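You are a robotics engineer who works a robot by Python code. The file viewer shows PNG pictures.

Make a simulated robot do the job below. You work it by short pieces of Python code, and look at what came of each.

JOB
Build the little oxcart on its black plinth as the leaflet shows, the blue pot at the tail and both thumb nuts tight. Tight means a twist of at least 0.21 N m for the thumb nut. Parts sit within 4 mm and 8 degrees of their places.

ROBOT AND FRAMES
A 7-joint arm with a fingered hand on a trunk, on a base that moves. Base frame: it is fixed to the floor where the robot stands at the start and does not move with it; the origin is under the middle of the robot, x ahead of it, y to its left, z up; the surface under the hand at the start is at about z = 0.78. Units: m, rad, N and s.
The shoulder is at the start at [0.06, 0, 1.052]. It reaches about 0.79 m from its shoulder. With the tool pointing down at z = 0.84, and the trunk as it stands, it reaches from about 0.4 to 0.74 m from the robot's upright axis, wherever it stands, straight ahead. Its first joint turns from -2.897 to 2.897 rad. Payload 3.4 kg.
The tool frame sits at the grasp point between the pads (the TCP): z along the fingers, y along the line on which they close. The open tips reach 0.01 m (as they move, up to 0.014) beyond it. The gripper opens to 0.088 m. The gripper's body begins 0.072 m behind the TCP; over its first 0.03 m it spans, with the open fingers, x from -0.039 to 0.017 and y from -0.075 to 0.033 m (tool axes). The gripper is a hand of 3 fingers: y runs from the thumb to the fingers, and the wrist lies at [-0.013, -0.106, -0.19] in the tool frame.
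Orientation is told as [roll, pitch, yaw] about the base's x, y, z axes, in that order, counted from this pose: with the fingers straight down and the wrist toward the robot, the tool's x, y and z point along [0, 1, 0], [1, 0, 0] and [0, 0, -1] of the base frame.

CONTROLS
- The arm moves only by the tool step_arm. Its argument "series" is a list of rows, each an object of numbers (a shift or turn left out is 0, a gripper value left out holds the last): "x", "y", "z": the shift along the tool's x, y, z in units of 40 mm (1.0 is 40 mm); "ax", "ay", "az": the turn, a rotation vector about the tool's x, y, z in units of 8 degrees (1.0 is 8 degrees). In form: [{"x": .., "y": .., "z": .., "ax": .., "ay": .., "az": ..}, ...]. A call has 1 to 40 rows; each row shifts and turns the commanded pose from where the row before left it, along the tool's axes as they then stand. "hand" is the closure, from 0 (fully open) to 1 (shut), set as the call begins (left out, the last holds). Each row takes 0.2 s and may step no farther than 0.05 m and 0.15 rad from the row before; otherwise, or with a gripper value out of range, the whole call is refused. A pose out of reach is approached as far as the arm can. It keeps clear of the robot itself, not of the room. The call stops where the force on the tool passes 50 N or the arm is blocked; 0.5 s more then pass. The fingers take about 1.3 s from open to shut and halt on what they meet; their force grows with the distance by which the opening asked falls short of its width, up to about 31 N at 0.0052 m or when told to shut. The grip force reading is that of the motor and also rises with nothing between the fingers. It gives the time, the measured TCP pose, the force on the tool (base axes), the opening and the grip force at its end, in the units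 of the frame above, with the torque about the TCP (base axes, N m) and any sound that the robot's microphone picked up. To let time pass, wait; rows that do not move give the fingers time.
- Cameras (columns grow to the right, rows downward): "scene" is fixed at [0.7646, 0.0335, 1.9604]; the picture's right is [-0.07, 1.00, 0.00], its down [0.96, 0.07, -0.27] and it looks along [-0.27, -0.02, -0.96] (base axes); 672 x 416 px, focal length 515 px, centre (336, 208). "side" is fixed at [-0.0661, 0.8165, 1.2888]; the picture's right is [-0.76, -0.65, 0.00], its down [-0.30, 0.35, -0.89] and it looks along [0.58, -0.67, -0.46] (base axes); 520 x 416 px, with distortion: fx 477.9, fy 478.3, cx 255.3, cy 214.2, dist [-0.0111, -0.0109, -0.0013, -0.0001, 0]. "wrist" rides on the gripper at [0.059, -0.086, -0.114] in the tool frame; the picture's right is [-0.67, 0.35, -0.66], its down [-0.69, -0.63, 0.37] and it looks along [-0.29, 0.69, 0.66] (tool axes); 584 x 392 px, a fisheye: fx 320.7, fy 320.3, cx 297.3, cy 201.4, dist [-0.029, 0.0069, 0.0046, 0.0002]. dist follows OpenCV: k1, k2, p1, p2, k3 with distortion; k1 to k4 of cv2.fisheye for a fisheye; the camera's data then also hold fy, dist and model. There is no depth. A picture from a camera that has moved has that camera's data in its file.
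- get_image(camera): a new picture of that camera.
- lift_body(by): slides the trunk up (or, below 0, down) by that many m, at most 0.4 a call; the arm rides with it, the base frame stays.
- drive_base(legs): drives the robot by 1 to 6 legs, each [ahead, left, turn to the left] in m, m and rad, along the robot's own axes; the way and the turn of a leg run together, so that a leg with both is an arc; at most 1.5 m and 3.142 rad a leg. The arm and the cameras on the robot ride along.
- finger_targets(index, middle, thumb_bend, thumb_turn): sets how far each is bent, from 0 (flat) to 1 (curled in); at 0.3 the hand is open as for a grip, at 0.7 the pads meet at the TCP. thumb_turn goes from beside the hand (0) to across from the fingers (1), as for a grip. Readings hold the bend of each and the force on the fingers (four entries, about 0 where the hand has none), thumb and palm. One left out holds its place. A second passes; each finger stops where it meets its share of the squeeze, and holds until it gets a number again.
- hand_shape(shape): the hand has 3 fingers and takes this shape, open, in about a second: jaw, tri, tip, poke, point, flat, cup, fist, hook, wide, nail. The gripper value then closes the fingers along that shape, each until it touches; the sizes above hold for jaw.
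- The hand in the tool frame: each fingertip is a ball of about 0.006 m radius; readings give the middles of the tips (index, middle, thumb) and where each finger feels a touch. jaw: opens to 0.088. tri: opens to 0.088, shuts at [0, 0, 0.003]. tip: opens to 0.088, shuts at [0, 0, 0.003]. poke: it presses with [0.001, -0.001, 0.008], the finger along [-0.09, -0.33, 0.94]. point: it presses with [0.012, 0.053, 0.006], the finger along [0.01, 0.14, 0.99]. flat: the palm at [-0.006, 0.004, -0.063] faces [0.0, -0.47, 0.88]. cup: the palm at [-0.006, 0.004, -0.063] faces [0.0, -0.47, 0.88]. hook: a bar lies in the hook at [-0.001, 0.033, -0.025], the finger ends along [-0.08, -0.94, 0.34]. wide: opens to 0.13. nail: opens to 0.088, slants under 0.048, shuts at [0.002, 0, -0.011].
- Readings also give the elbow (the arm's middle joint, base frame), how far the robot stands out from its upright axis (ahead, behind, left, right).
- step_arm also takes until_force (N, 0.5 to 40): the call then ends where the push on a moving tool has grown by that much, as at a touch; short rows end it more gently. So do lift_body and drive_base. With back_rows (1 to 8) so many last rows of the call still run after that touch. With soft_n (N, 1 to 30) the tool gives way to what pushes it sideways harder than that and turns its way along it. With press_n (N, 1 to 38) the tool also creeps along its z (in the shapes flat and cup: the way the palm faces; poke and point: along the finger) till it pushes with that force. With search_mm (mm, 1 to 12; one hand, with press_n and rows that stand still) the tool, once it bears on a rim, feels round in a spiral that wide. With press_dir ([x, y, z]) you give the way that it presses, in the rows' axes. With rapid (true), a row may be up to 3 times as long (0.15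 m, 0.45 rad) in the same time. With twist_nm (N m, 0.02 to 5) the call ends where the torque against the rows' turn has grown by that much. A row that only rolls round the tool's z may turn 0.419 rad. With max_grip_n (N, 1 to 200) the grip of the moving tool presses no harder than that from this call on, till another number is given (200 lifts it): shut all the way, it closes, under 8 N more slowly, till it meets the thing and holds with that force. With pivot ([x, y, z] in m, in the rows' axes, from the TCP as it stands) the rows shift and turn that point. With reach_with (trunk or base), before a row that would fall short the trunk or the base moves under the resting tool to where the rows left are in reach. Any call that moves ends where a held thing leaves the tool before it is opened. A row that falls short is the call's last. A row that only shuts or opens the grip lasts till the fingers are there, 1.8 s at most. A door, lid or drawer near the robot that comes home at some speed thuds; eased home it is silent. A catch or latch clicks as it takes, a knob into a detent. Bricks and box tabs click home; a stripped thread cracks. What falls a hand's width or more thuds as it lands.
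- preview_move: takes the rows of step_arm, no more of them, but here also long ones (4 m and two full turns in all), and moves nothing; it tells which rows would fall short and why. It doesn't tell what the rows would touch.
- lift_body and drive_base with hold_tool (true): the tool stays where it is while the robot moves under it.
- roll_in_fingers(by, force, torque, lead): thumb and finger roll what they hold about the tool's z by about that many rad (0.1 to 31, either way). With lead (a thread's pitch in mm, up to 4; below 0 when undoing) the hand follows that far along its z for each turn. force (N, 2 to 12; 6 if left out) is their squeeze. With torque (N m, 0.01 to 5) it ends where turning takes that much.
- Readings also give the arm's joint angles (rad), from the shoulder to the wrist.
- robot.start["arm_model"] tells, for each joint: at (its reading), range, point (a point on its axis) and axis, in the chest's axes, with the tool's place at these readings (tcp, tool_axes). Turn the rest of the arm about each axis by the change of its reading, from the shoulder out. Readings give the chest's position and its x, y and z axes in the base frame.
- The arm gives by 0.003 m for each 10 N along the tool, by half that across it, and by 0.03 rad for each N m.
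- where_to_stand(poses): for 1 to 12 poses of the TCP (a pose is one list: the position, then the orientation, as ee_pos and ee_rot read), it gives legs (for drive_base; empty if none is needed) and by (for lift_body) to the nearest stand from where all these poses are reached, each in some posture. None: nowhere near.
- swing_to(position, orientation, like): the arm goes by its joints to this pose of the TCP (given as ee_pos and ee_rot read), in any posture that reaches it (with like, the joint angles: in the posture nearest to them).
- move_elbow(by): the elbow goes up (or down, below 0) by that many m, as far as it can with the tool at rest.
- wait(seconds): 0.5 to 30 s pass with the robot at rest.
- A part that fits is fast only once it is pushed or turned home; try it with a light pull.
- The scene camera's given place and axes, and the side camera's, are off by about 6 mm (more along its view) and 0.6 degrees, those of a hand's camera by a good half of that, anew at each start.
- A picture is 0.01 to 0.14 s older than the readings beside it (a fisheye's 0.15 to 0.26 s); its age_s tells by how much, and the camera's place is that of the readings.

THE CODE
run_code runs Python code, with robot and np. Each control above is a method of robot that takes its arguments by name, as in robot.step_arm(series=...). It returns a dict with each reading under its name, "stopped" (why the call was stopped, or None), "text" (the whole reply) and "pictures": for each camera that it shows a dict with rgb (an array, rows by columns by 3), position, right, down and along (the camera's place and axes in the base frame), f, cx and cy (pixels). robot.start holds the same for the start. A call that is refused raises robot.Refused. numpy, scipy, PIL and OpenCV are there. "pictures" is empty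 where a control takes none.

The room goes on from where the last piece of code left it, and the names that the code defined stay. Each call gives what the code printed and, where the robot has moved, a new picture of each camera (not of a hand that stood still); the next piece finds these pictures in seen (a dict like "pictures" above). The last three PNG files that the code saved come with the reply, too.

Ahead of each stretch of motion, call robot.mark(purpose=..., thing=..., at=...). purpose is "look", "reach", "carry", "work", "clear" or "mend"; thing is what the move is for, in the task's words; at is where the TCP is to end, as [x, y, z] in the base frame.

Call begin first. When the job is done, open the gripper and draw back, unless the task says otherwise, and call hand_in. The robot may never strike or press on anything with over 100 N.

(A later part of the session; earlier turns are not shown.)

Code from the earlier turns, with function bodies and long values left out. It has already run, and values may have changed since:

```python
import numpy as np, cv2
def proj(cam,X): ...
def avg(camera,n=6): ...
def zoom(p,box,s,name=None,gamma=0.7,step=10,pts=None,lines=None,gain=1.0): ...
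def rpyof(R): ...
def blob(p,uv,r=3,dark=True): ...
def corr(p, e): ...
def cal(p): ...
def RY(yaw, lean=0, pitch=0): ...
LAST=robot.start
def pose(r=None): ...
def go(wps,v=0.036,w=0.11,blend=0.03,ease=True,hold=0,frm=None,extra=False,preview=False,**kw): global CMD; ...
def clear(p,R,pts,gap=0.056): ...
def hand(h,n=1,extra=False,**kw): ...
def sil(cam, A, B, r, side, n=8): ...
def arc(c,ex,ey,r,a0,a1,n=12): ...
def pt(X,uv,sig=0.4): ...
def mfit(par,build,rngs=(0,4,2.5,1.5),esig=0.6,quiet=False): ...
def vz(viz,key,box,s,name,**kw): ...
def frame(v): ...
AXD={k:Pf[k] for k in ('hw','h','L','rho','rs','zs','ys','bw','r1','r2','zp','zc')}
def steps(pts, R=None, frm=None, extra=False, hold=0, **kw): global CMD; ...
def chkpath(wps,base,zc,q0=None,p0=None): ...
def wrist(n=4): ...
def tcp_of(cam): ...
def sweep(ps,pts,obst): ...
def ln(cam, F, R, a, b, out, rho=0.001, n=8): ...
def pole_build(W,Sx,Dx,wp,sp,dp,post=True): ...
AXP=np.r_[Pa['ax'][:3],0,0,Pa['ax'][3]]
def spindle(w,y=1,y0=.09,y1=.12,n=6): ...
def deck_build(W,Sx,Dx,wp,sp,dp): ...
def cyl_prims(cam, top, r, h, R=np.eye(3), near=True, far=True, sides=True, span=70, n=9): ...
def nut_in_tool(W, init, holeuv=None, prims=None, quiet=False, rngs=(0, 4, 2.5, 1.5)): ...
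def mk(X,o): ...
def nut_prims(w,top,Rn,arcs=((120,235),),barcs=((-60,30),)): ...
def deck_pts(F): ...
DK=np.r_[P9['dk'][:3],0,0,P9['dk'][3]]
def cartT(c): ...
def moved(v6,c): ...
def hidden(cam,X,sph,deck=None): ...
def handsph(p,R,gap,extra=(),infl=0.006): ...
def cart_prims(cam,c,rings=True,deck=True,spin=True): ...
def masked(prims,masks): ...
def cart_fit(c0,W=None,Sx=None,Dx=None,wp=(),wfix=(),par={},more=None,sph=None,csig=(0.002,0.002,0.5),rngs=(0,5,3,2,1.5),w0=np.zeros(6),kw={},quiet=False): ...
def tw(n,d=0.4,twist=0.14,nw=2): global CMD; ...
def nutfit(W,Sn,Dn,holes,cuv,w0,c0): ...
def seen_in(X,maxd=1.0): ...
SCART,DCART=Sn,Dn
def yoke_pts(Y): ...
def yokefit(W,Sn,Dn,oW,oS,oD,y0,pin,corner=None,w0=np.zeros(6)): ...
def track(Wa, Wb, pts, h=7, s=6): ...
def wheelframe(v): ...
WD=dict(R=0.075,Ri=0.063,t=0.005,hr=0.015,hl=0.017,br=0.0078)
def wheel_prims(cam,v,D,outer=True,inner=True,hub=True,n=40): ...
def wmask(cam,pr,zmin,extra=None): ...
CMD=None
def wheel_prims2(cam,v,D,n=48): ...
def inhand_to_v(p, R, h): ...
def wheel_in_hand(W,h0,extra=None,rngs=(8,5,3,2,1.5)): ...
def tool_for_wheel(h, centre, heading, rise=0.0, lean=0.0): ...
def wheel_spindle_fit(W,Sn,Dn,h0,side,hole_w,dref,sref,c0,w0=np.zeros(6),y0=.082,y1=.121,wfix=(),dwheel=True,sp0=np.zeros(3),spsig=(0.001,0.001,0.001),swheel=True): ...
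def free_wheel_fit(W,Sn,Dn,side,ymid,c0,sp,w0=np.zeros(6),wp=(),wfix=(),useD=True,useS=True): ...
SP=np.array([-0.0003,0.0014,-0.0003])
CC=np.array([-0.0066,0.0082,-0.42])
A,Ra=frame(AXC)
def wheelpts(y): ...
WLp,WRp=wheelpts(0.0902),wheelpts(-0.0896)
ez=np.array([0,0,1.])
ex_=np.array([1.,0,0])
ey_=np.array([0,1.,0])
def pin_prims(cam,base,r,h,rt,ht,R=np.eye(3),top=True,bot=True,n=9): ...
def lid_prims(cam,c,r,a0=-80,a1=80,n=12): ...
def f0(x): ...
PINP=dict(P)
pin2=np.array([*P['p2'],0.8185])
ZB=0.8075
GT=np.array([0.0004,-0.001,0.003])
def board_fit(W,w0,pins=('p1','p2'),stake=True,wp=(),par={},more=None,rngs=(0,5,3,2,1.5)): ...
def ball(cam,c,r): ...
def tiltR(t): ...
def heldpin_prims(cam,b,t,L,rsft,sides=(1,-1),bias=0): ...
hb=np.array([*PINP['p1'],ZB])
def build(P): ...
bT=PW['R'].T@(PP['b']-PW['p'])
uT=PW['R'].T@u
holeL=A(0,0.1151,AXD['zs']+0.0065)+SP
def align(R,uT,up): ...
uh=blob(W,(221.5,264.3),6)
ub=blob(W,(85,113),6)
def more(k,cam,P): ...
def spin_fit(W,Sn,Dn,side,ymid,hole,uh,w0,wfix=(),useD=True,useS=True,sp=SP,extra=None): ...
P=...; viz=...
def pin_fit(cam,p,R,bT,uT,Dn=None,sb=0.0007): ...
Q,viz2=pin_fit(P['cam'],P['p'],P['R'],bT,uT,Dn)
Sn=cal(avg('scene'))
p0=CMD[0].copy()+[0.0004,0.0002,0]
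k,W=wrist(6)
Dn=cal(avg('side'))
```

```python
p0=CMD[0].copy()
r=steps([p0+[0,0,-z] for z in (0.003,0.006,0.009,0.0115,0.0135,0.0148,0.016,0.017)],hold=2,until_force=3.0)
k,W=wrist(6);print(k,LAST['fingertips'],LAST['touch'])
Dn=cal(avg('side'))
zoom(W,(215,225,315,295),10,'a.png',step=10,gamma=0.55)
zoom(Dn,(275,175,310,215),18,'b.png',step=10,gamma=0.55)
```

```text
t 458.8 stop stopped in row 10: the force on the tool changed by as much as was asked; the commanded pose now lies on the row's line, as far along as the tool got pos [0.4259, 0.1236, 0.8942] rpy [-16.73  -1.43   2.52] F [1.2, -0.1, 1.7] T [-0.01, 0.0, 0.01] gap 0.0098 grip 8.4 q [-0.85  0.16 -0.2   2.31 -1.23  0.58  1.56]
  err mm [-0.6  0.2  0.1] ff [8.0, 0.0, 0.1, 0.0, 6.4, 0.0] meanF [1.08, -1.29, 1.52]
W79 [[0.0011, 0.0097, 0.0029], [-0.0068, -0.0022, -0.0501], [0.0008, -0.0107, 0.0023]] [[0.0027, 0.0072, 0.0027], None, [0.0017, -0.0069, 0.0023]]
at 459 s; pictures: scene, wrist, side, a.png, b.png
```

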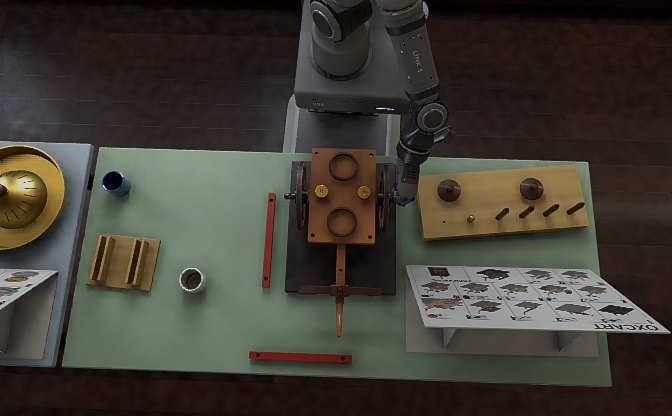

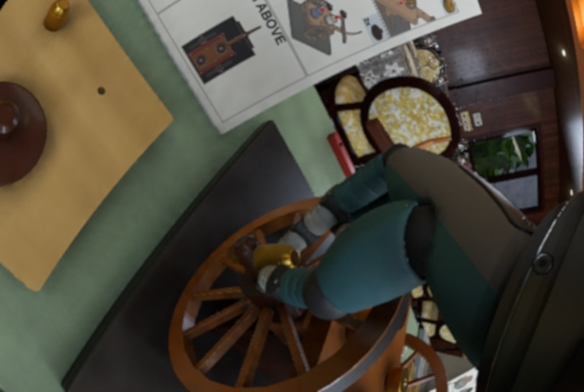

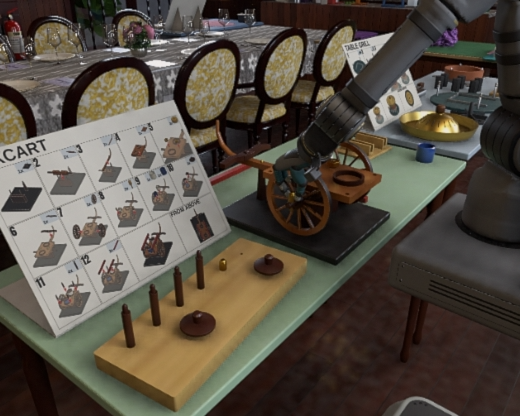

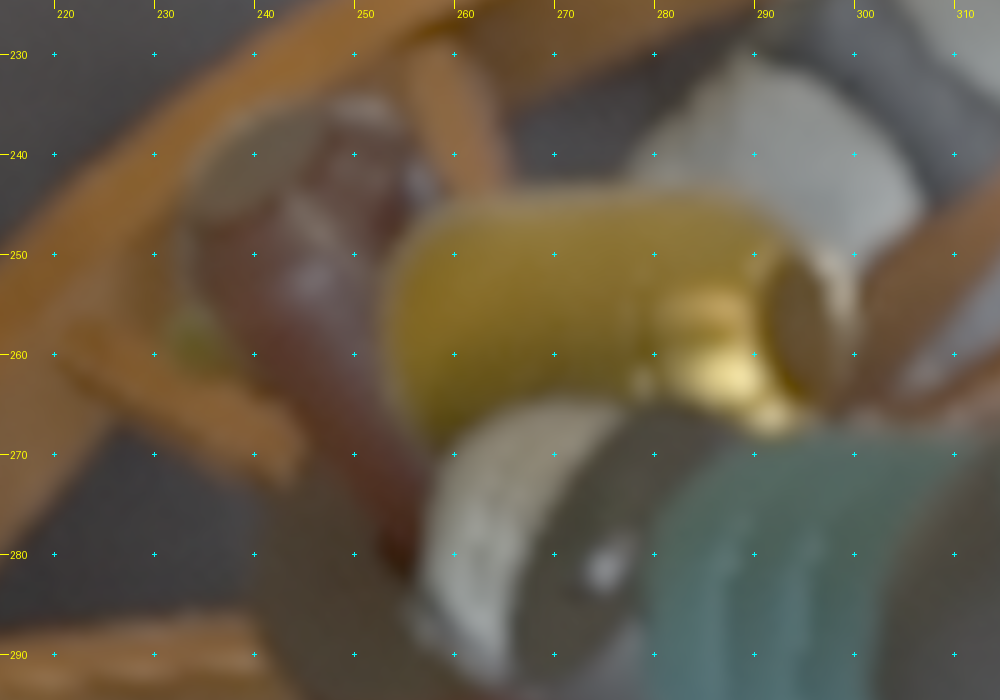

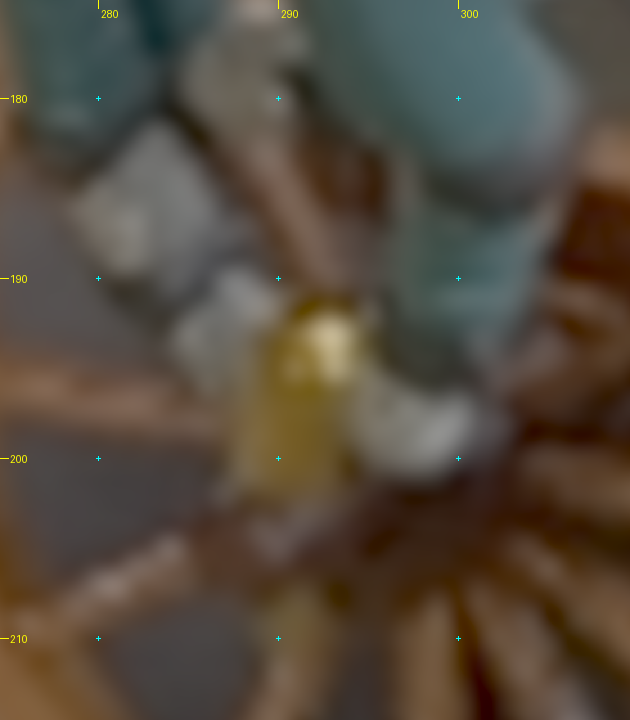

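```python
holeR=A(0,-0.1151,AXD['zs']+0.0065)+SP+[0.0005,0,0];print(holeR)
q0=np.array(LAST['joint angles'])
for ln_ in (-8,-12,-16):
    Rr=RY(2.5,ln_);print(ln_)
    chkpath([(np.array([0.44,0.2,0.93]),RY(2.5,8)),(pin2+[0,0,0.04],Rr),(pin2+[0,0,0.003],Rr),(np.array([0.44,0.25,0.95]),Rr),(np.array([0.44,0.13,1.01]),Rr),(np.array([0.44,-0.08,1.01]),Rr),(holeR+[0,0,0.045],Rr),(holeR+[0,0,0.014],Rr)],(0.0217,-0.0207),1.048,q0)
    print([clear(holeR+[0,0,z]-Rr@GT,Rr,WRp,0.012) for z in (0.011,0.03,0.05,0.07)])
print([j['range'] for j in robot.start['arm_model']['joints']] if 'joints' in robot.start['arm_model'] else robot.start['arm_model'])
```

```text
[ 0.4386 -0.1025  0.8823]
-8
Traceback (most recent call last):
  File "code168", line 5, in <module>
    chkpath([(np.array([0.44,0.2,0.93]),RY(2.5,8)),(pin2+[0,0,0.04],Rr),(pin2+[0,0,0.003],Rr),(np.array([0.44,0.25,0.95]),Rr),(np.array([0.44,0.13,1.01]),Rr),(np.array([0.44,-0.08,1.01]),Rr),(holeR+[0,0,0.045],Rr),(holeR+[0,0,0.014],Rr)],(0.0217,-0.0207),1.048,q0)
    ~~~~~~~^^^^^^^^^^^^^^^^^^^^^^^^^^^^^^^^^^^^^^^^^^^^^^^^^^^^^^^^^^^^^^^^^^^^^^^^^^^^^^^^^^^^^^^^^^^^^^^^^^^^^^^^^^^^^^^^^^^^^^^^^^^^^^^^^^^^^^^^^^^^^^^^^^^^^^^^^^^^^^^^^^^^^^^^^^^^^^^^^^^^^^^^^^^^^^^^^^^^^^^^^^^^^^^^^^^^^^^^^^^^^^^^^^^^^^^^^^^^^^^^^^^^^^^^^^^^^
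  File "code37", line 5, in chkpath
    q,e,a=ik(p,R,base,zc,q);print(np.round(p,3),np.round(q,2),round(e,1),round(a,1),'elbow',np.round(fk(q)[2][3]+[base[0],base[1],zc],2))
          ~~^^^^^^^^^^^^^^^
  File "code9", line 14, in ik
    Rb=Rot.from_euler('z',base[2]).as_matrix();pl=Rb.T@(np.array(p)-np.array([base[0],base[1],zc]));Rl=Rb.T@R
                          ~~~~^^^
IndexError: tuple index out of range
at 459 s; pictures: none, as the robot has not moved
```

```python
BASE=(0.0217,-0.0207,0.0)
for ln_ in (-8,-12,-16):
    Rr=RY(2.5,ln_);print(ln_)
    chkpath([(np.array([0.44,0.2,0.93]),RY(2.5,8)),(pin2+[0,0,0.04],Rr),(pin2+[0,0,0.003],Rr),(np.array([0.44,0.25,0.95]),Rr),(np.array([0.44,0.13,1.01]),Rr),(np.array([0.44,-0.08,1.01]),Rr),(holeR+[0,0,0.045],Rr),(holeR+[0,0,0.014],Rr)],BASE,1.048,q0)
    print([clear(holeR+[0,0,z]-Rr@GT,Rr,WRp,0.012) for z in (0.011,0.03,0.05,0.07)])
print(robot.start['arm_model'])
```

```text
-8
[0.44 0.2  0.93] [-0.75  0.19 -0.01  2.09 -0.94  0.62  1.38] 0.0 0.0 elbow [0.14 0.04 1.3 ]
[0.444 0.308 0.858] [-0.84  0.51 -0.01  1.93 -1.21  0.38  1.92] 0.0 0.0 elbow [0.19 0.1  1.26]
[0.444 0.308 0.822] [-0.84  0.61 -0.01  1.92 -1.44  0.36  2.17] 0.0 0.0 elbow [0.2  0.11 1.24]
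[0.44 0.25 0.95] [-0.72  0.16  0.01  2.07 -0.79  0.43  1.39] 0.0 0.0 elbow [0.14 0.03 1.3 ]
[0.44 0.13 1.01] [-0.44 -0.19 -0.03  2.24 -0.27  0.45  0.61] 0.0 0.0 elbow [ 0.07 -0.03  1.31]
[ 0.44 -0.08  1.01] [ 0.32 -0.2  -0.06  2.25  0.62  0.62 -0.81] 0.0 0.0 elbow [ 0.06 -0.02  1.31]
[ 0.439 -0.103  0.927] [ 0.45  0.01 -0.01  2.34  1.04  0.47 -1.34] 0.0 0.0 elbow [ 0.12 -0.04  1.31]
[ 0.439 -0.103  0.896] [ 0.46  0.1   0.    2.37  1.26  0.42 -1.58] 0.0 0.0 elbow [ 0.14 -0.05  1.3 ]
[(np.float64(4.5), np.int64(0)), (np.float64(10.5), np.int64(10)), (np.float64(9.2), np.int64(3)), (np.float64(10.5), np.int64(0))]
-12
[0.44 0.2  0.93] [-0.75  0.19 -0.01  2.09 -0.94  0.62  1.38] 0.0 0.0 elbow [0.14 0.04 1.3 ]
[0.444 0.308 0.858] [-0.82  0.49 -0.01  1.97 -1.35  0.31  2.09] 0.0 0.0 elbow [0.19 0.09 1.26]
[0.444 0.308 0.822] [-0.82  0.6  -0.    1.96 -1.65  0.31  2.4 ] 0.0 0.0 elbow [0.2  0.11 1.24]
[0.44 0.25 0.95] [-0.69  0.14  0.01  2.11 -0.78  0.35  1.39] 0.0 0.0 elbow [0.14 0.02 1.3 ]
[0.44 0.13 1.01] [-0.41 -0.2  -0.04  2.27 -0.1   0.4   0.46] 0.0 0.0 elbow [ 0.07 -0.03  1.31]
[ 0.44 -0.08  1.01] [ 0.37 -0.17 -0.05  2.24  0.72  0.67 -0.88] 0.0 0.0 elbow [ 0.07 -0.02  1.31]
[ 0.439 -0.103  0.927] [ 0.49  0.04 -0.01  2.32  1.08  0.54 -1.36] 0.0 0.0 elbow [ 0.12 -0.04  1.31]
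[ 0.439 -0.103  0.896] [ 0.5   0.13  0.    2.34  1.26  0.5  -1.57] 0.0 0.0 elbow [ 0.14 -0.05  1.3 ]
[(np.float64(4.7), np.int64(0)), (np.float64(11.7), np.int64(5)), (np.float64(10.1), np.int64(3)), (np.float64(10.7), np.int64(0))]
-16
[0.44 0.2  0.93] [-0.75  0.19 -0.01  2.09 -0.94  0.62  1.38] 0.0 0.0 elbow [0.14 0.04 1.3 ]
[0.444 0.308 0.858] [-0.79  0.48  0.    2.01 -1.59  0.25  2.34] 0.0 0.0 elbow [0.19 0.09 1.26]
[0.444 0.308 0.822] [-0.78  0.59  0.01  2.   -1.94  0.27  2.7 ] 0.0 0.0 elbow [0.21 0.1  1.25]
[0.44 0.25 0.95] [-0.65  0.12  0.03  2.15 -0.76  0.26  1.4 ] 0.0 0.0 elbow [0.13 0.02 1.3 ]
[0.44 0.13 1.01] [-0.37 -0.21 -0.05  2.29  0.11  0.37  0.28] 0.0 0.0 elbow [ 0.06 -0.03  1.31]
[ 0.44 -0.08  1.01] [ 0.41 -0.14 -0.05  2.22  0.8   0.73 -0.93] 0.0 0.0 elbow [ 0.08 -0.02  1.31]
[ 0.439 -0.103  0.927] [ 0.53  0.07 -0.    2.3   1.1   0.61 -1.37] 0.0 0.0 elbow [ 0.13 -0.05  1.31]
[ 0.439 -0.103  0.896] [ 0.54  0.16  0.    2.32  1.25  0.57 -1.55] 0.0 0.0 elbow [ 0.15 -0.06  1.3 ]
[(np.float64(5.0), np.int64(0)), (np.float64(11.9), np.int64(0)), (np.float64(10.4), np.int64(0)), (np.float64(10.9), np.int64(0))]
{'at': [0.03264, -0.28728, 0.39008, 2.25182, -0.21834, 0.56008, 0.52622], 'range': [[-2.86234, 2.86234], [-1.46608, 2.05949], [-2.56563, 2.56563], [0.03491, 2.56563], [-2.86234, 2.86234], [-2.00713, 2.00713], [-3.00197, 3.00197]], 'point': [[0.0606, -0.0006, -0.1532], [0.0607, -0.0007, 0.0003], [0.0386, -0.0001, 0.0752], [0.0179, 0.0135, 0.259], [0.1169, 0.0479, 0.2504], [0.302, 0.1043, 0.1658], [0.3441, 0.1043, 0.1098]], 'axis': [[-0.0006, 0.0007, -1.0], [0.0327, 0.9995, 0.0007], [-0.2825, 0.0086, 0.9592], [-0.3343, 0.9364, -0.1068], [0.8764, 0.2672, -0.4006], [-0.4014, 0.8648, -0.3015], [0.6013, 0.0006, -0.799]], 'slides': [False, False, False, False, False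, False, False], 'tcp': [0.4078, 0.1171, -0.0241], 'tool_axes': [[-0.0001, 1.0, 0.0006], [1.0, 0.0001, -0.0007], [-0.0007, 0.0006, -1.0]]}
at 459 s; pictures: none, as the robot has not moved
```

```python
RpR=RY(2.5,-9)
robot.mark(purpose='clear',thing='linchpin',at=[0.428,0.15,0.915])
r=hand(0.70,n=2)
p,R=pose()
off=np.array([0.0,0.0035,-0.0005])
tg2=pin2-RpR@GT-off+np.array([0,0.0004,0]);print(tg2)
robot.mark(purpose='reach',thing='second linchpin',at=[float(v) for v in tg2])
wps=[(p+[0,0.012,0.012],R),(np.array([0.435,0.20,0.915]),RY(2.5,8)),(tg2+[0,-0.01,0.055],RpR),(tg2+[0,0,0.03],RpR),(tg2+[0,0,0.012],RpR)]
r=go(wps,v=0.028,blend=0.015,hold=2,frm=(p,R))
k,W=wrist(6);print(k,LAST['fingertips'],LAST['touch'])
Dn=cal(avg('side'));Sn=cal(avg('scene'))
zoom(W,(200,180,340,320),6,'a.png',step=10,pts=proj(W,np.array([[*PINP['p2'],ZB],[*PINP['p2'],ZB+0.0197]])));zoom(Dn,(260,160,340,240),10,'b.png',step=10,gamma=0.6)
```

```text
t 460.5 stop None pos [0.4256, 0.1236, 0.8938] rpy [-16.73  -1.43   2.52] F [-0.5, -0.9, -0.8] T [0.01, 0.01, 0.01] gap 0.0268 grip 0.0 q [-0.85  0.16 -0.2   2.31 -1.24  0.58  1.57]
[0.4448 0.3038 0.8219]
t 463.0 stop None pos [0.4475, 0.3053, 0.8355] rpy [9.   0.   2.46] F [1.1, 0.3, -0.5] T [-0.01, -0.01, -0.02] gap 0.0268 grip 0.0 q [-1.05  0.58 -0.27  1.94 -1.21  0.23  2.02]
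  rows 12 err mm [2.7 1.5 1.6] deg [-0.   -0.   -0.04]
Traceback (most recent call last):
  File "code170", line 10, in <module>
    k,W=wrist(6);print(k,LAST['fingertips'],LAST['touch'])
                                            ~~~~^^^^^^^^^
KeyError: 'touch'
at 463 s; pictures: scene, wrist, side
```

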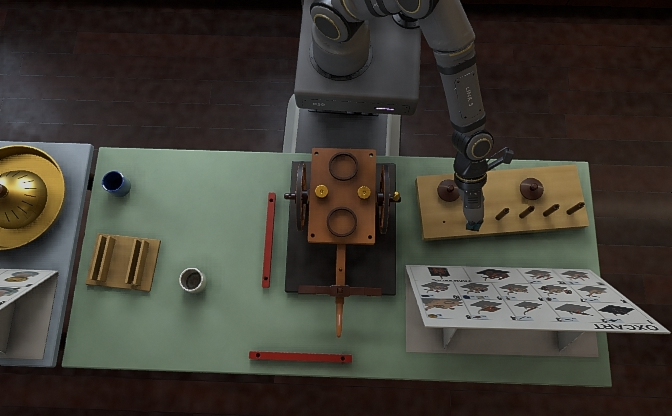

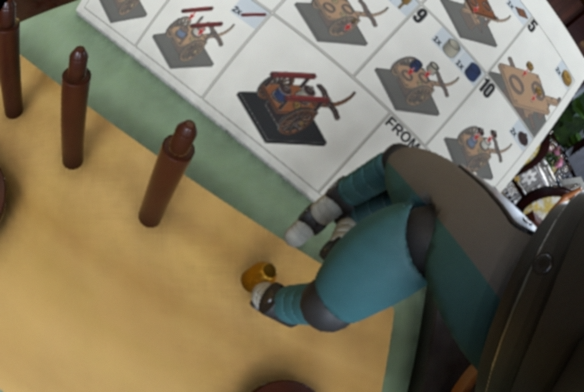

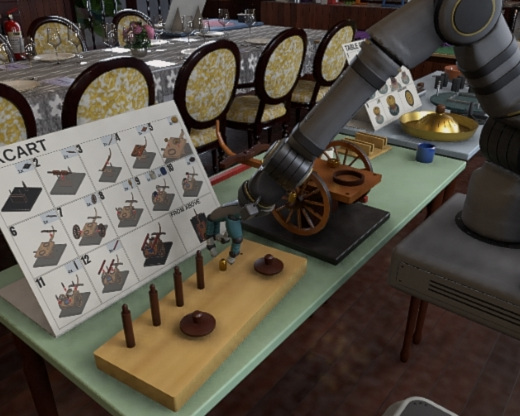

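```python
W80=W;Dn=cal(avg('side'));Sn=cal(avg('scene'));D80=Dn;S80=Sn
ST0=np.array([[0.4337,0.3723],[0.4255,0.4265],[0.4173,0.4807],[0.4089,0.5353]])
def stake_prims(cam,b,r,h0=0.006,h1=0.05,base=True,R=np.eye(3),n=7):
    b=np.array(b,float);u=R[:,2];o=[sil(cam,b+h0*u,b+h1*u,r,s,n) for s in (1,-1)]
    if base: o+=lid_prims(cam,b,r,-55,55,5)
    return o
def build(P):
    out=[]
    for k,cam in (('W',corr(W80,P['w'])),('S',SCART),('D',D80)):
        pr=[]
        if k=='W':
            q=pin_prims(cam,[*PINP['p2'],ZB],PINP['r'],0.013,PINP['rt'],PINP['ht']);pr+=[q[1],q[3]]
            a=np.degrees(np.arctan2(*(cam['position'][:2]-PINP['p2'])[::-1]));pr+=[arc([*PINP['p2'],ZB],ex_,ey_,PINP['r'],a-60,a+10,6)]
        for j in range(4):
            if k=='W' and j==3: continue
            pr+=stake_prims(cam,[*P['s%d'%j],ZB],PINP['rs'],h1=0.04 if (k=='W' and j==2) else 0.05)
        out.append((k,cam,pr))
    return out
P,viz=mfit(dict(w=(np.array([-0.002,-0.002,-0.002,0,0,0]),np.array([.003,.003,.003,.002,.002,.002])),**{'s%d'%j:(ST0[j],0.0003 if j==0 else 0.002) for j in range(4)}),build,rngs=(0,5,3,2,1.5))
STK=np.array([P['s%d'%j] for j in range(4)])
cam80=corr(W80,P['w']);pc,Rc=tcp_of(cam80);print(pc,np.degrees(rpyof(Rc)),(pc-CMD[0])*1000,(pc-pose()[0])*1000)
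vz(viz,'W',(0,0,330,320),3,'a.png');zoom(W80,(150,105,215,185),11,'b.png',step=10,gamma=0.6)
zoom(Dn,(260,160,340,240),10,'c.png',step=10,gamma=0.6)
```

```text
W [-0.19, 0.05, 0.1, 0.13, 0.01, 0.09, 0.15, -0.08, 0.03, -0.03, 0.01, -0.06]
S [-0.03, 0.19, -0.14, -0.07, 0.16, -0.05, -0.03, 0.14, -0.1, -0.04, 0.15, -0.21]
D [-0.17, 0.13, 0.01, -0.0, 0.06, 0.03, 0.07, 0.1, -0.06, 0.04, 0.04, -0.03]
  w [-0.0004 -0.0035 -0.0009 -0.0001  0.0017 -0.001 ] +- [0.0003 0.0003 0.0004 0.0019 0.0017 0.0013]
  s0 [0.4338 0.3721] +- [0.0002 0.0001]
  s1 [0.4254 0.4265] +- [0.0002 0.0002]
  s2 [0.417 0.481] +- [0.0002 0.0003]
  s3 [0.4087 0.5354] +- [0.0004 0.0003]
[0.4471 0.3068 0.8373] [8.9901 0.1683 2.4488] [2.2782 2.9673 3.4046] [-0.4225  1.5063  1.8051]
at 463 s; pictures: a.png, b.png, c.png
```

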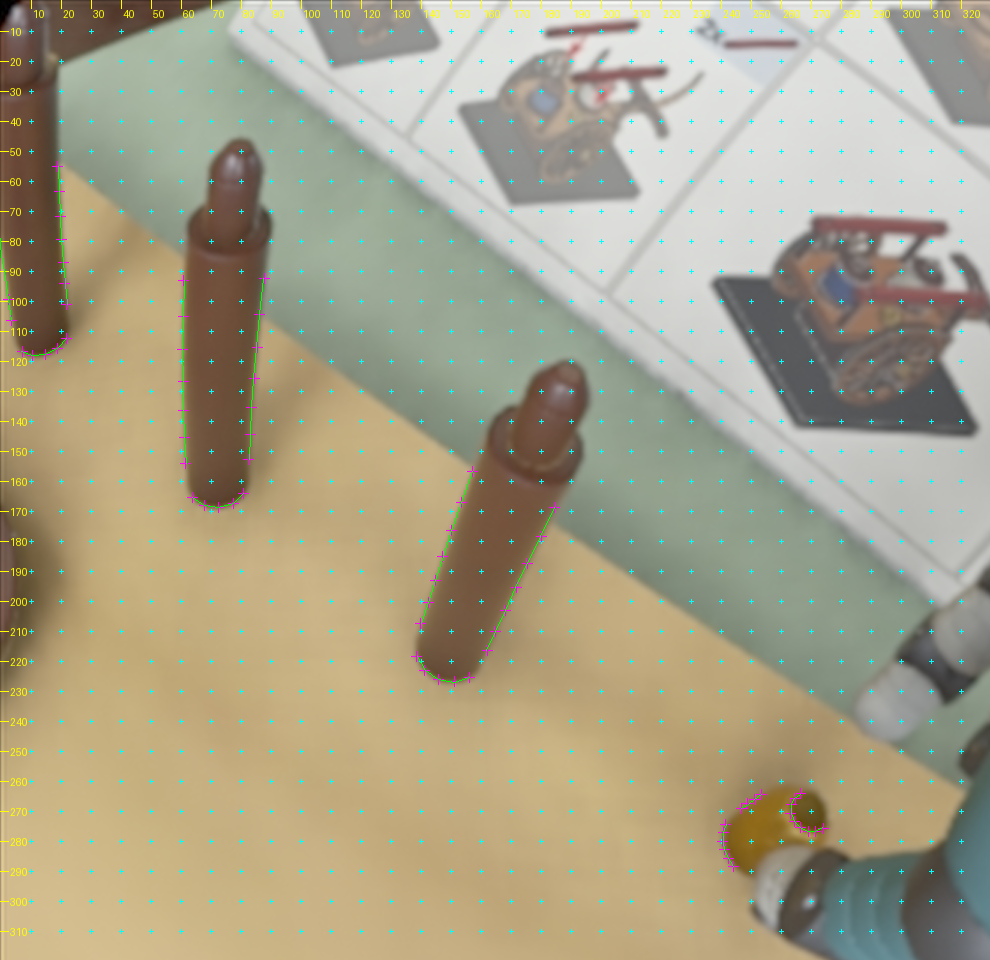

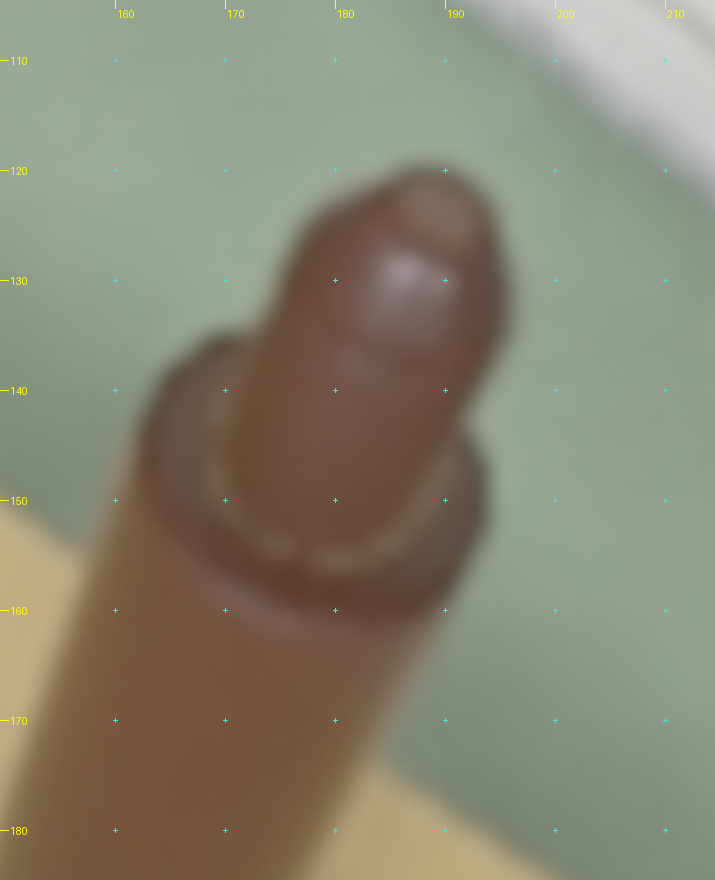

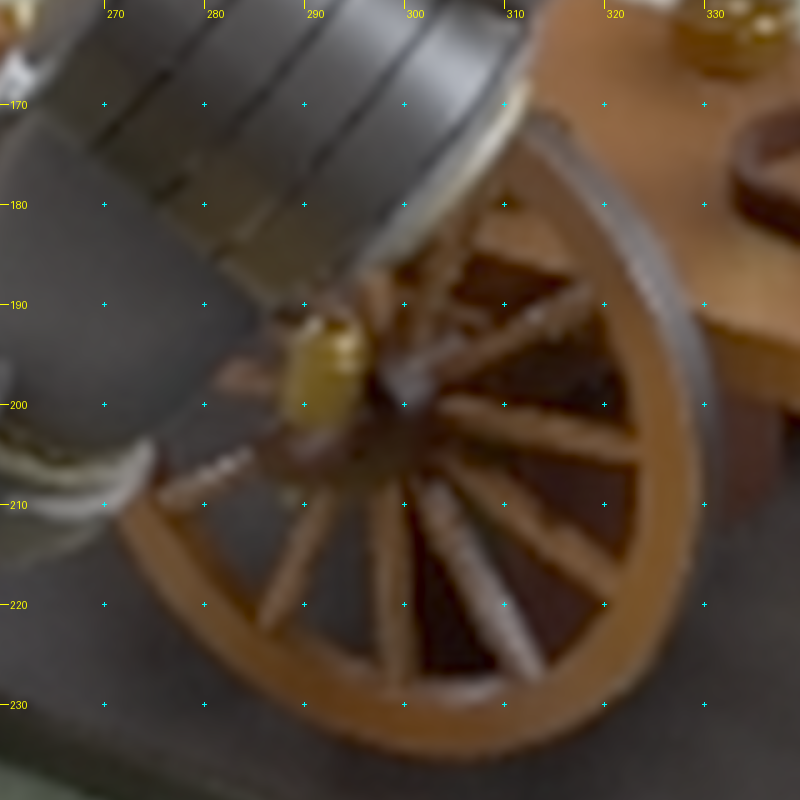

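```python
GT=np.array([0.0,0.0005,0.003]);PINP['s1']=STK[0];w80=P['w']
want=pin2-RpR@GT;print(want,want-pc)
d=want-pc;p0=CMD[0].copy()
r=steps([p0+d*[0.6,1,0.3],p0+d*[0.7,1,0.7],p0+d*[0.7,1,0.9]],hold=2,until_force=3.5)
k,W=wrist(6);print(k,LAST['fingertips'])
def sfit(W,w0,js=(0,1),pin=True,extra=None,h1=0.05,par={}):
    def build(P):
        cam=corr(W,P['w']);pr=[]
        if pin:
            q=pin_prims(cam,[*PINP['p2'],ZB],PINP['r'],0.013,PINP['rt'],PINP['ht']);pr+=[q[1],q[3]]
            a=np.degrees(np.arctan2(*(cam['position'][:2]-PINP['p2'])[::-1]));pr+=[arc([*PINP['p2'],ZB],ex_,ey_,PINP['r'],a-60,a+10,6)]
        for j in js: pr+=stake_prims(cam,[*STK[j],ZB],PINP['rs'],h1=h1)
        if extra: pr+=extra(cam,P)
        return [('W',cam,pr)]
    P,viz=mfit(dict(w=(w0,np.array([.002,.002,.002,.002,.002,.002])),**par),build,rngs=(0,5,3,2,1.5))
    P['cam']=corr(W,P['w']);P['p'],P['R']=tcp_of(P['cam']);print('tcp',P['p'],np.degrees(rpyof(P['R'])),'vs cmd',None if CMD is None else np.round((P['p']-CMD[0])*1000,1),'vs read',np.round((P['p']-pose()[0])*1000,1))
    return P,viz
P,viz=sfit(W,w80);print('to go',(want-P['p'])*1000)
vz(viz,'W',(40,20,330,320),3,'a.png')
Dn=cal(avg('side'));zoom(Dn,(190,225,260,285),11,'b.png',step=10)
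```

```text
[0.4433 0.3073 0.8215] [-0.0038  0.0005 -0.0158]
t 464.2 stop None pos [0.4445, 0.3055, 0.821] rpy [8.94 0.06 2.46] F [-0.3, 0.2, -0.3] T [-0.03, 0.03, -0.03] gap 0.0268 grip 0.0 q [-1.12  0.63 -0.34  1.94 -1.29  0.18  2.14]
  err mm [2.4 1.2 1.4] ff [0.1, 0.0, 0.0, 0.0, 0.0, 0.1] meanF [0.04, 0.29, 0.07]
W81 [[0.0004, 0.0188, 0.0023], [-0.0061, -0.0031, -0.0394], [0.0008, -0.0202, 0.0019]]
W [-0.12, -0.04, 0.05, 0.17, -0.19, -0.01, 0.25, -0.09, 0.04]
  w [-0.0019 -0.0025 -0.0011  0.0001  0.002  -0.0018] +- [0.0002 0.0003 0.0002 0.0018 0.0016 0.0012]
tcp [0.4438 0.3075 0.8216] [8.8663 0.1013 2.4404] vs cmd [1.7 3.2 1.9] vs read [-0.7  2.   0.6]
to go [-0.5547 -0.2661 -0.1235]
at 464 s; pictures: scene, wrist, side, a.png, b.png
```

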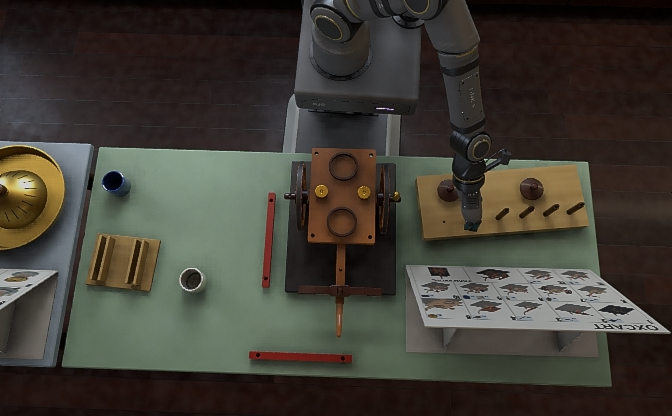

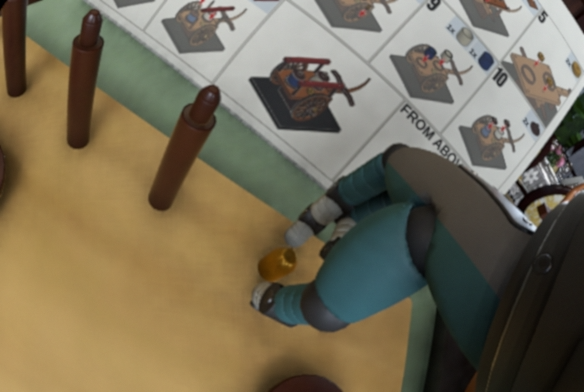

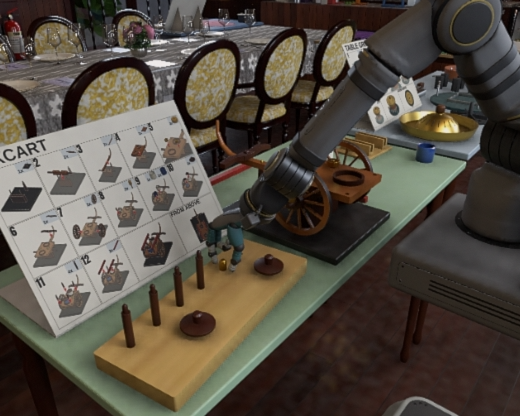

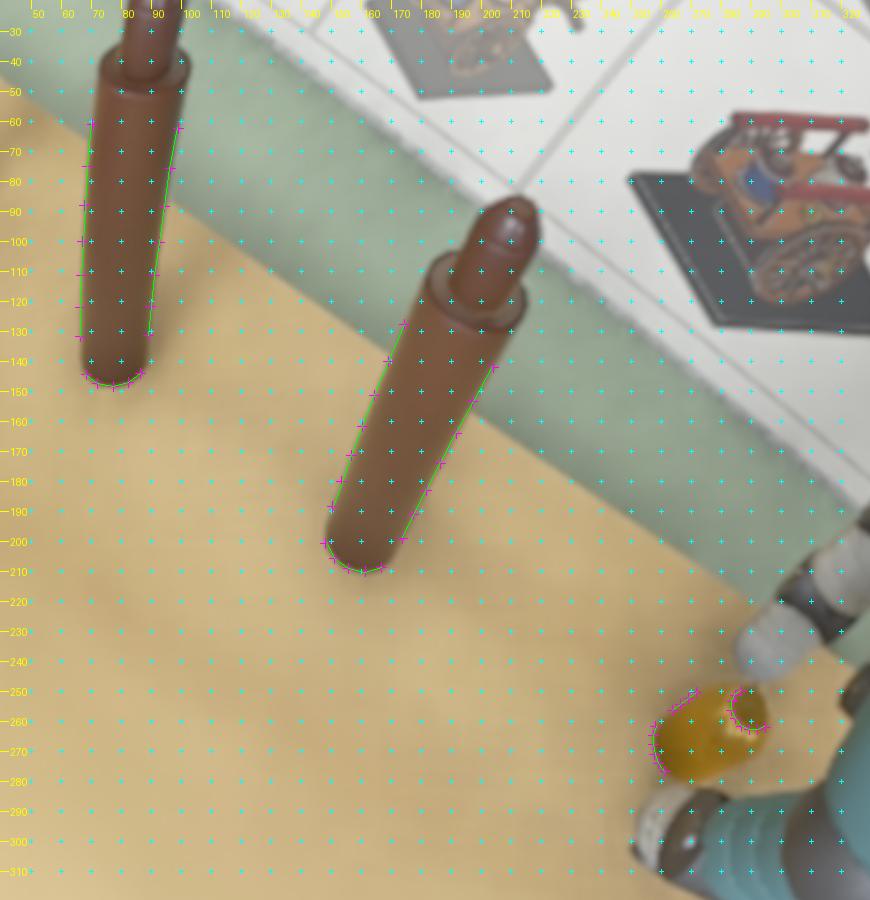

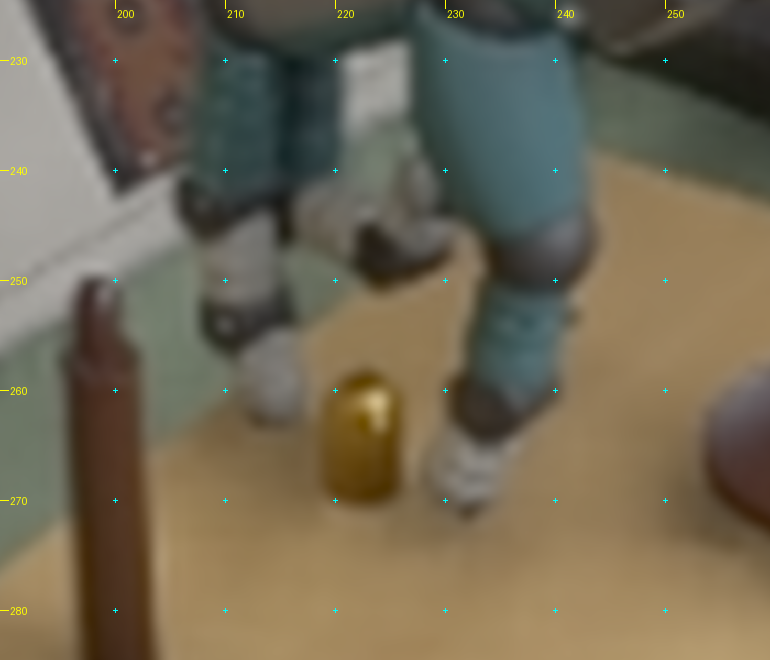

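```python
w81=P['w']
r=hand(1.0,n=2,max_grip_n=8)
print(LAST['fingertips'],LAST.get('touch'),LAST['finger forces'])
assert 0.008<LAST['finger_gap']<0.013
robot.mark(purpose='carry',thing='second linchpin',at=[0.439,-0.103,0.897])
p0=CMD[0].copy()+[0.001,0.0005,0.001]
r=steps([p0+[0,0,z] for z in (0.003,0.008,0.015,0.023,0.032,0.042)],hold=2)
k,W=wrist();print(k,LAST['fingertips'],LAST.get('touch'))
Dn=cal(avg('side'))
zoom(W,(200,220,330,330),7,'a.png',step=10);zoom(Dn,(190,205,260,285),10,'b.png',step=10)
```

```text
t 465.9 stop None pos [0.4446, 0.3055, 0.821] rpy [ 9.   -0.06  2.41] F [0.2, 0.6, 0.3] T [-0.02, 0.02, 0.01] gap 0.0084 grip 7.6 q [-1.12  0.63 -0.34  1.94 -1.29  0.19  2.14]
[[0.0012, 0.0095, 0.0041], [-0.0073, -0.0035, -0.045], [0.0012, -0.0119, 0.0019]] [[0.0003, 0.0059, 0.0042], None, [-0.0007, -0.0072, 0.0026]] [7.3, 0.1, 0.0, 0.0, 7.4, 0.0]
t 467.7 stop None pos [0.4436, 0.3046, 0.8642] rpy [ 9.   -0.06  2.41] F [0.4, -0.4, 0.1] T [0.01, -0.02, 0.0] gap 0.0085 grip 8.1 q [-0.97  0.49 -0.18  1.95 -1.1   0.3   1.85]
  err mm [ 0.5 -0.2  1.6] ff [7.8, 0.0, 0.1, 0.0, 8.0, 0.0] meanF [-0.15, -0.04, 0.21]
W82 [[-0.0002, 0.01, 0.0041], [-0.0068, -0.0017, -0.0489], [0.0012, -0.0119, 0.0019]] [[0.0003, 0.006, 0.004], None, [-0.0004, -0.0074, 0.0027]]
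at 468 s; pictures: scene, wrist, side, a.png, b.png
```

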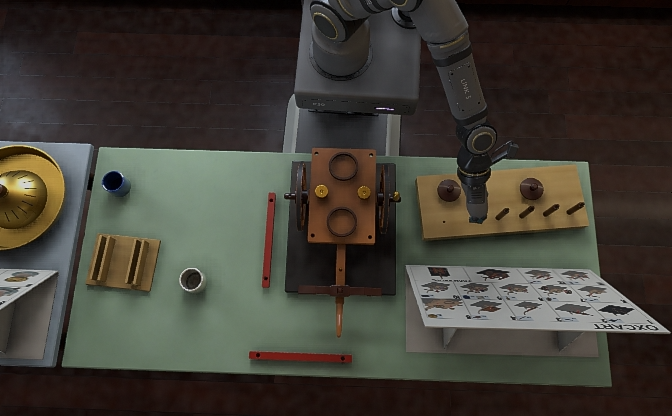

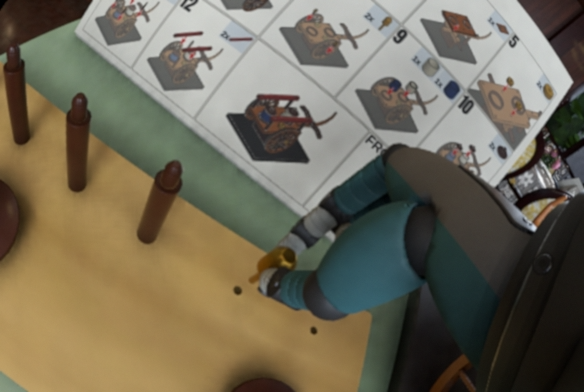

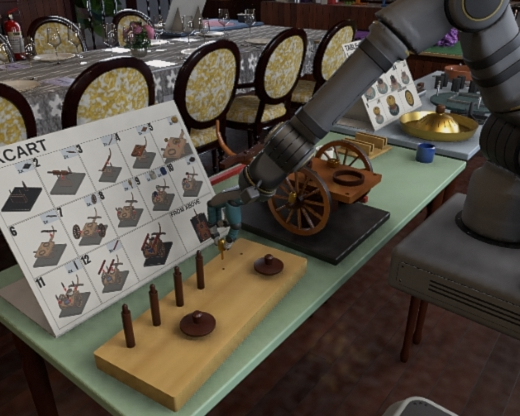

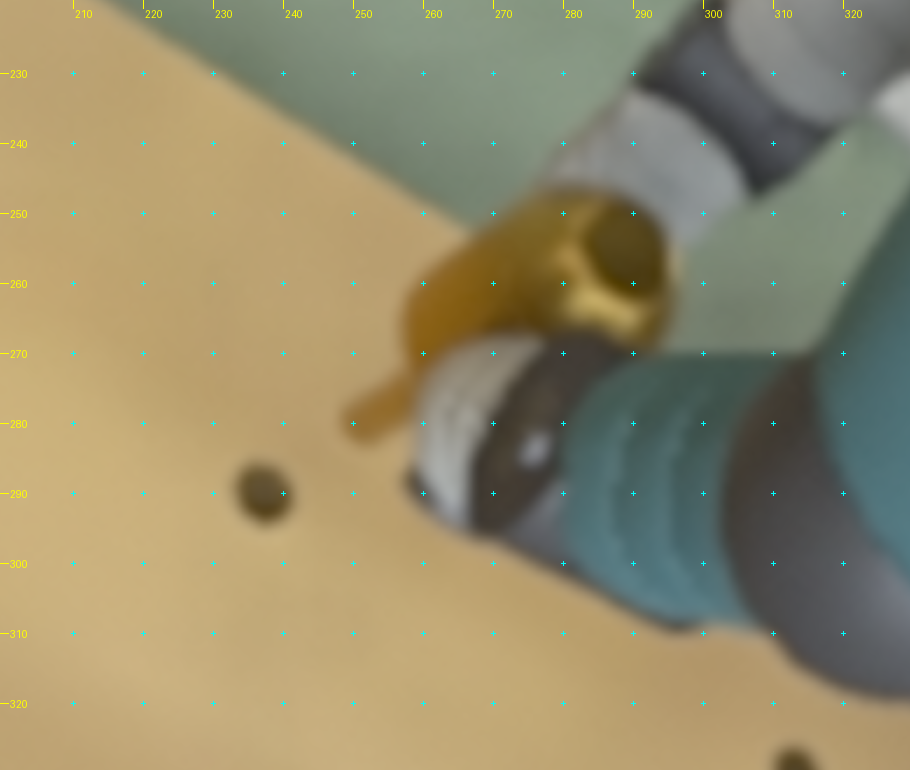

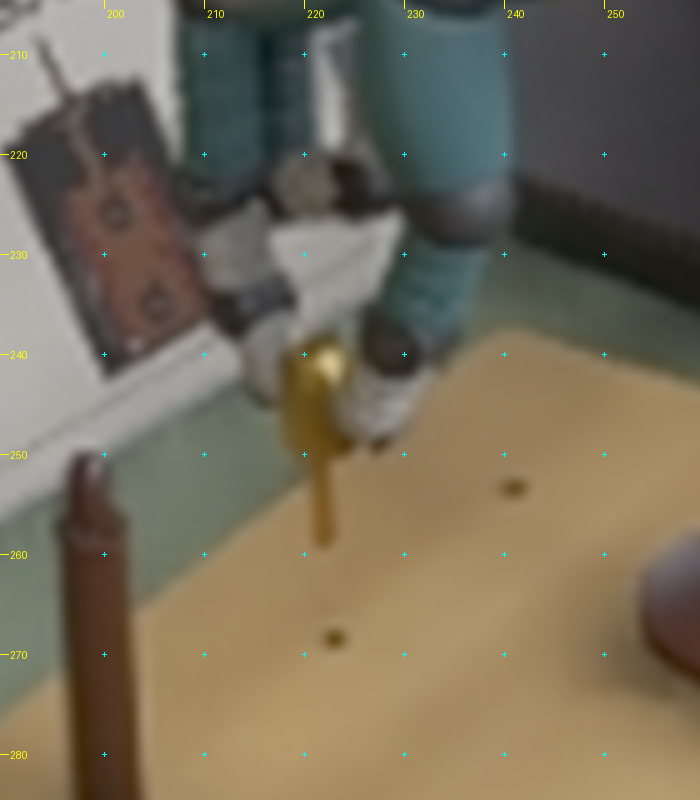

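```python
W82=W;D82=Dn
hb2=np.array([*PINP['p2'],ZB])
PW,viz=sfit(W,w81,js=(0,1,2),pin=False,extra=lambda cam,P:[pt(hb2,blob(W,(237.3,290),6),0.3),pt(hb,blob(W,(313,330),6),0.3)])
def heldpin2(cam,b,t,L=0.0217):
    Q=PINP;Rp=tiltR(t);u=Rp[:,2];b=np.array(b,float);v=Rp.T@(cam['position']-b);a=np.degrees(np.arctan2(v[1],v[0]));o=[]
    if cam.get('model')=='fisheye':
        o+=[sil(cam,b-0.6*L*u,b-0.92*L*u,0.002,-1,4),sil(cam,b-0.75*L*u,b-0.92*L*u,0.002,1,3),sil(cam,b+0.002*u,b+0.012*u,Q['r'],-1,5)]
        o+=[arc(b-L*u+0.0003*u,Rp[:,0],Rp[:,1],0.0018,a-40,a+40,3),arc(b,Rp[:,0],Rp[:,1],Q['r'],a-70,a-28,4),arc(b+Q['ht']*u,Rp[:,0],Rp[:,1],Q['rt'],a-100,a+100,9)]
    else: o=heldpin_prims(cam,b,t,L,0.002,sides=(-1,))
    return o
cam=PW['cam']
def build(P): return [('W',cam,heldpin2(cam,P['b'],P['t'])),('D',D82,heldpin2(D82,P['b']+P['db'],P['t']))]
b0=PW['p']+PW['R']@GT-0.011*ez
PP,viz=mfit(dict(b=(b0,0.0012),t=(np.zeros(2),2.0),db=(np.zeros(3),0.0004)),build,rngs=(0,4,3,2,1.5))
vz(viz,'W',(230,235,310,300),10,'a.png');vz(viz,'D',(205,230,240,275),16,'b.png')
u=tiltR(PP['t'])[:,2];bT=PW['R'].T@(PP['b']-PW['p']);uT=PW['R'].T@u;tipT=bT-0.0217*uT;print(bT,uT,tipT,bT+0.011*uT)
Rn=align(RpR,uT,ez);print(np.degrees(rpyof(Rn)))
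off=np.array([0.001,0.003,0.0])
hv=holeR+[0,0,0.009]-Rn@tipT-off;print(hv)
wps=[(np.array([0.443,0.285,0.94]),RpR),(np.array([0.44,0.18,1.015]),Rn),(np.array([0.44,0.0,1.02]),Rn),(np.array([hv[0],hv[1]-0.005,1.012]),Rn),(hv+[0,-0.005,0.04],Rn),(hv,Rn)]
ps=go(wps,v=0.036,preview=True)
WW=np.vstack([WLp,WRp])
print([clear(p+off,R,WW,0.01)[0] for p,R in ps],[round(np.linalg.norm(WW-(p+off+R@tipT),axis=1).min()*1000) for p,R in ps])
```

```text
W [0.12, 0.04, 0.03, -0.14, -0.15, 0.02, -0.03, 0.1, 0.02, [-0.0, 0.0], [-0.0, 0.1]]
  w [-0.0028 -0.0019 -0.0004 -0.0004  0.0022 -0.001 ] +- [0.0003 0.0003 0.0002 0.0016 0.0015 0.0011]
tcp [0.4446 0.3079 0.8635] [8.877  0.0287 2.4076] vs cmd [1.4 3.1 0.8] vs read [ 1.   3.3 -0.7]
W [0.16, -0.27, 0.02, -0.01, 0.05, -0.02]
D [-0.02, 0.03, 0.26, -0.02]
  b [0.4444 0.3085 0.8496] +- [0.0004 0.0002 0.0007]
  t [-0.4061 -0.0945] +- [0.2882 0.4172]
  db [-0.0002 -0.0002  0.    ] +- [0.0003 0.0003 0.0004]
[-0.0016 -0.0001  0.0138] [ 0.1614 -0.0018 -0.9869] [-0.0051 -0.0001  0.0352] [ 0.0002 -0.0002  0.0029]
[9.2867 0.106  2.5003]
[ 0.4377 -0.1061  0.9269]
18 every row is in reach
fingertips at the last pose, as now bent (base frame): [[0.449, -0.105, 0.924], [0.438, -0.121, 0.975], [0.427, -0.106, 0.926]]
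[np.float64(136.0), np.float64(138.9), np.float64(144.3), np.float64(129.9), np.float64(107.4), np.float64(91.6), np.float64(76.0), np.float64(60.6), np.float64(56.7), np.float64(64.2), np.float64(84.7), np.float64(83.2), np.float64(62.3), np.float64(54.3), np.float64(46.1), np.float64(20.0), np.float64(10.8), np.float64(9.0)] [190, 181, 169, 149, 125, 97, 70, 43, 32, 44, 73, 78, 47, 29, 26, 26, 19, 12]
at 468 s; pictures: scene, wrist, side, a.png, b.png
```

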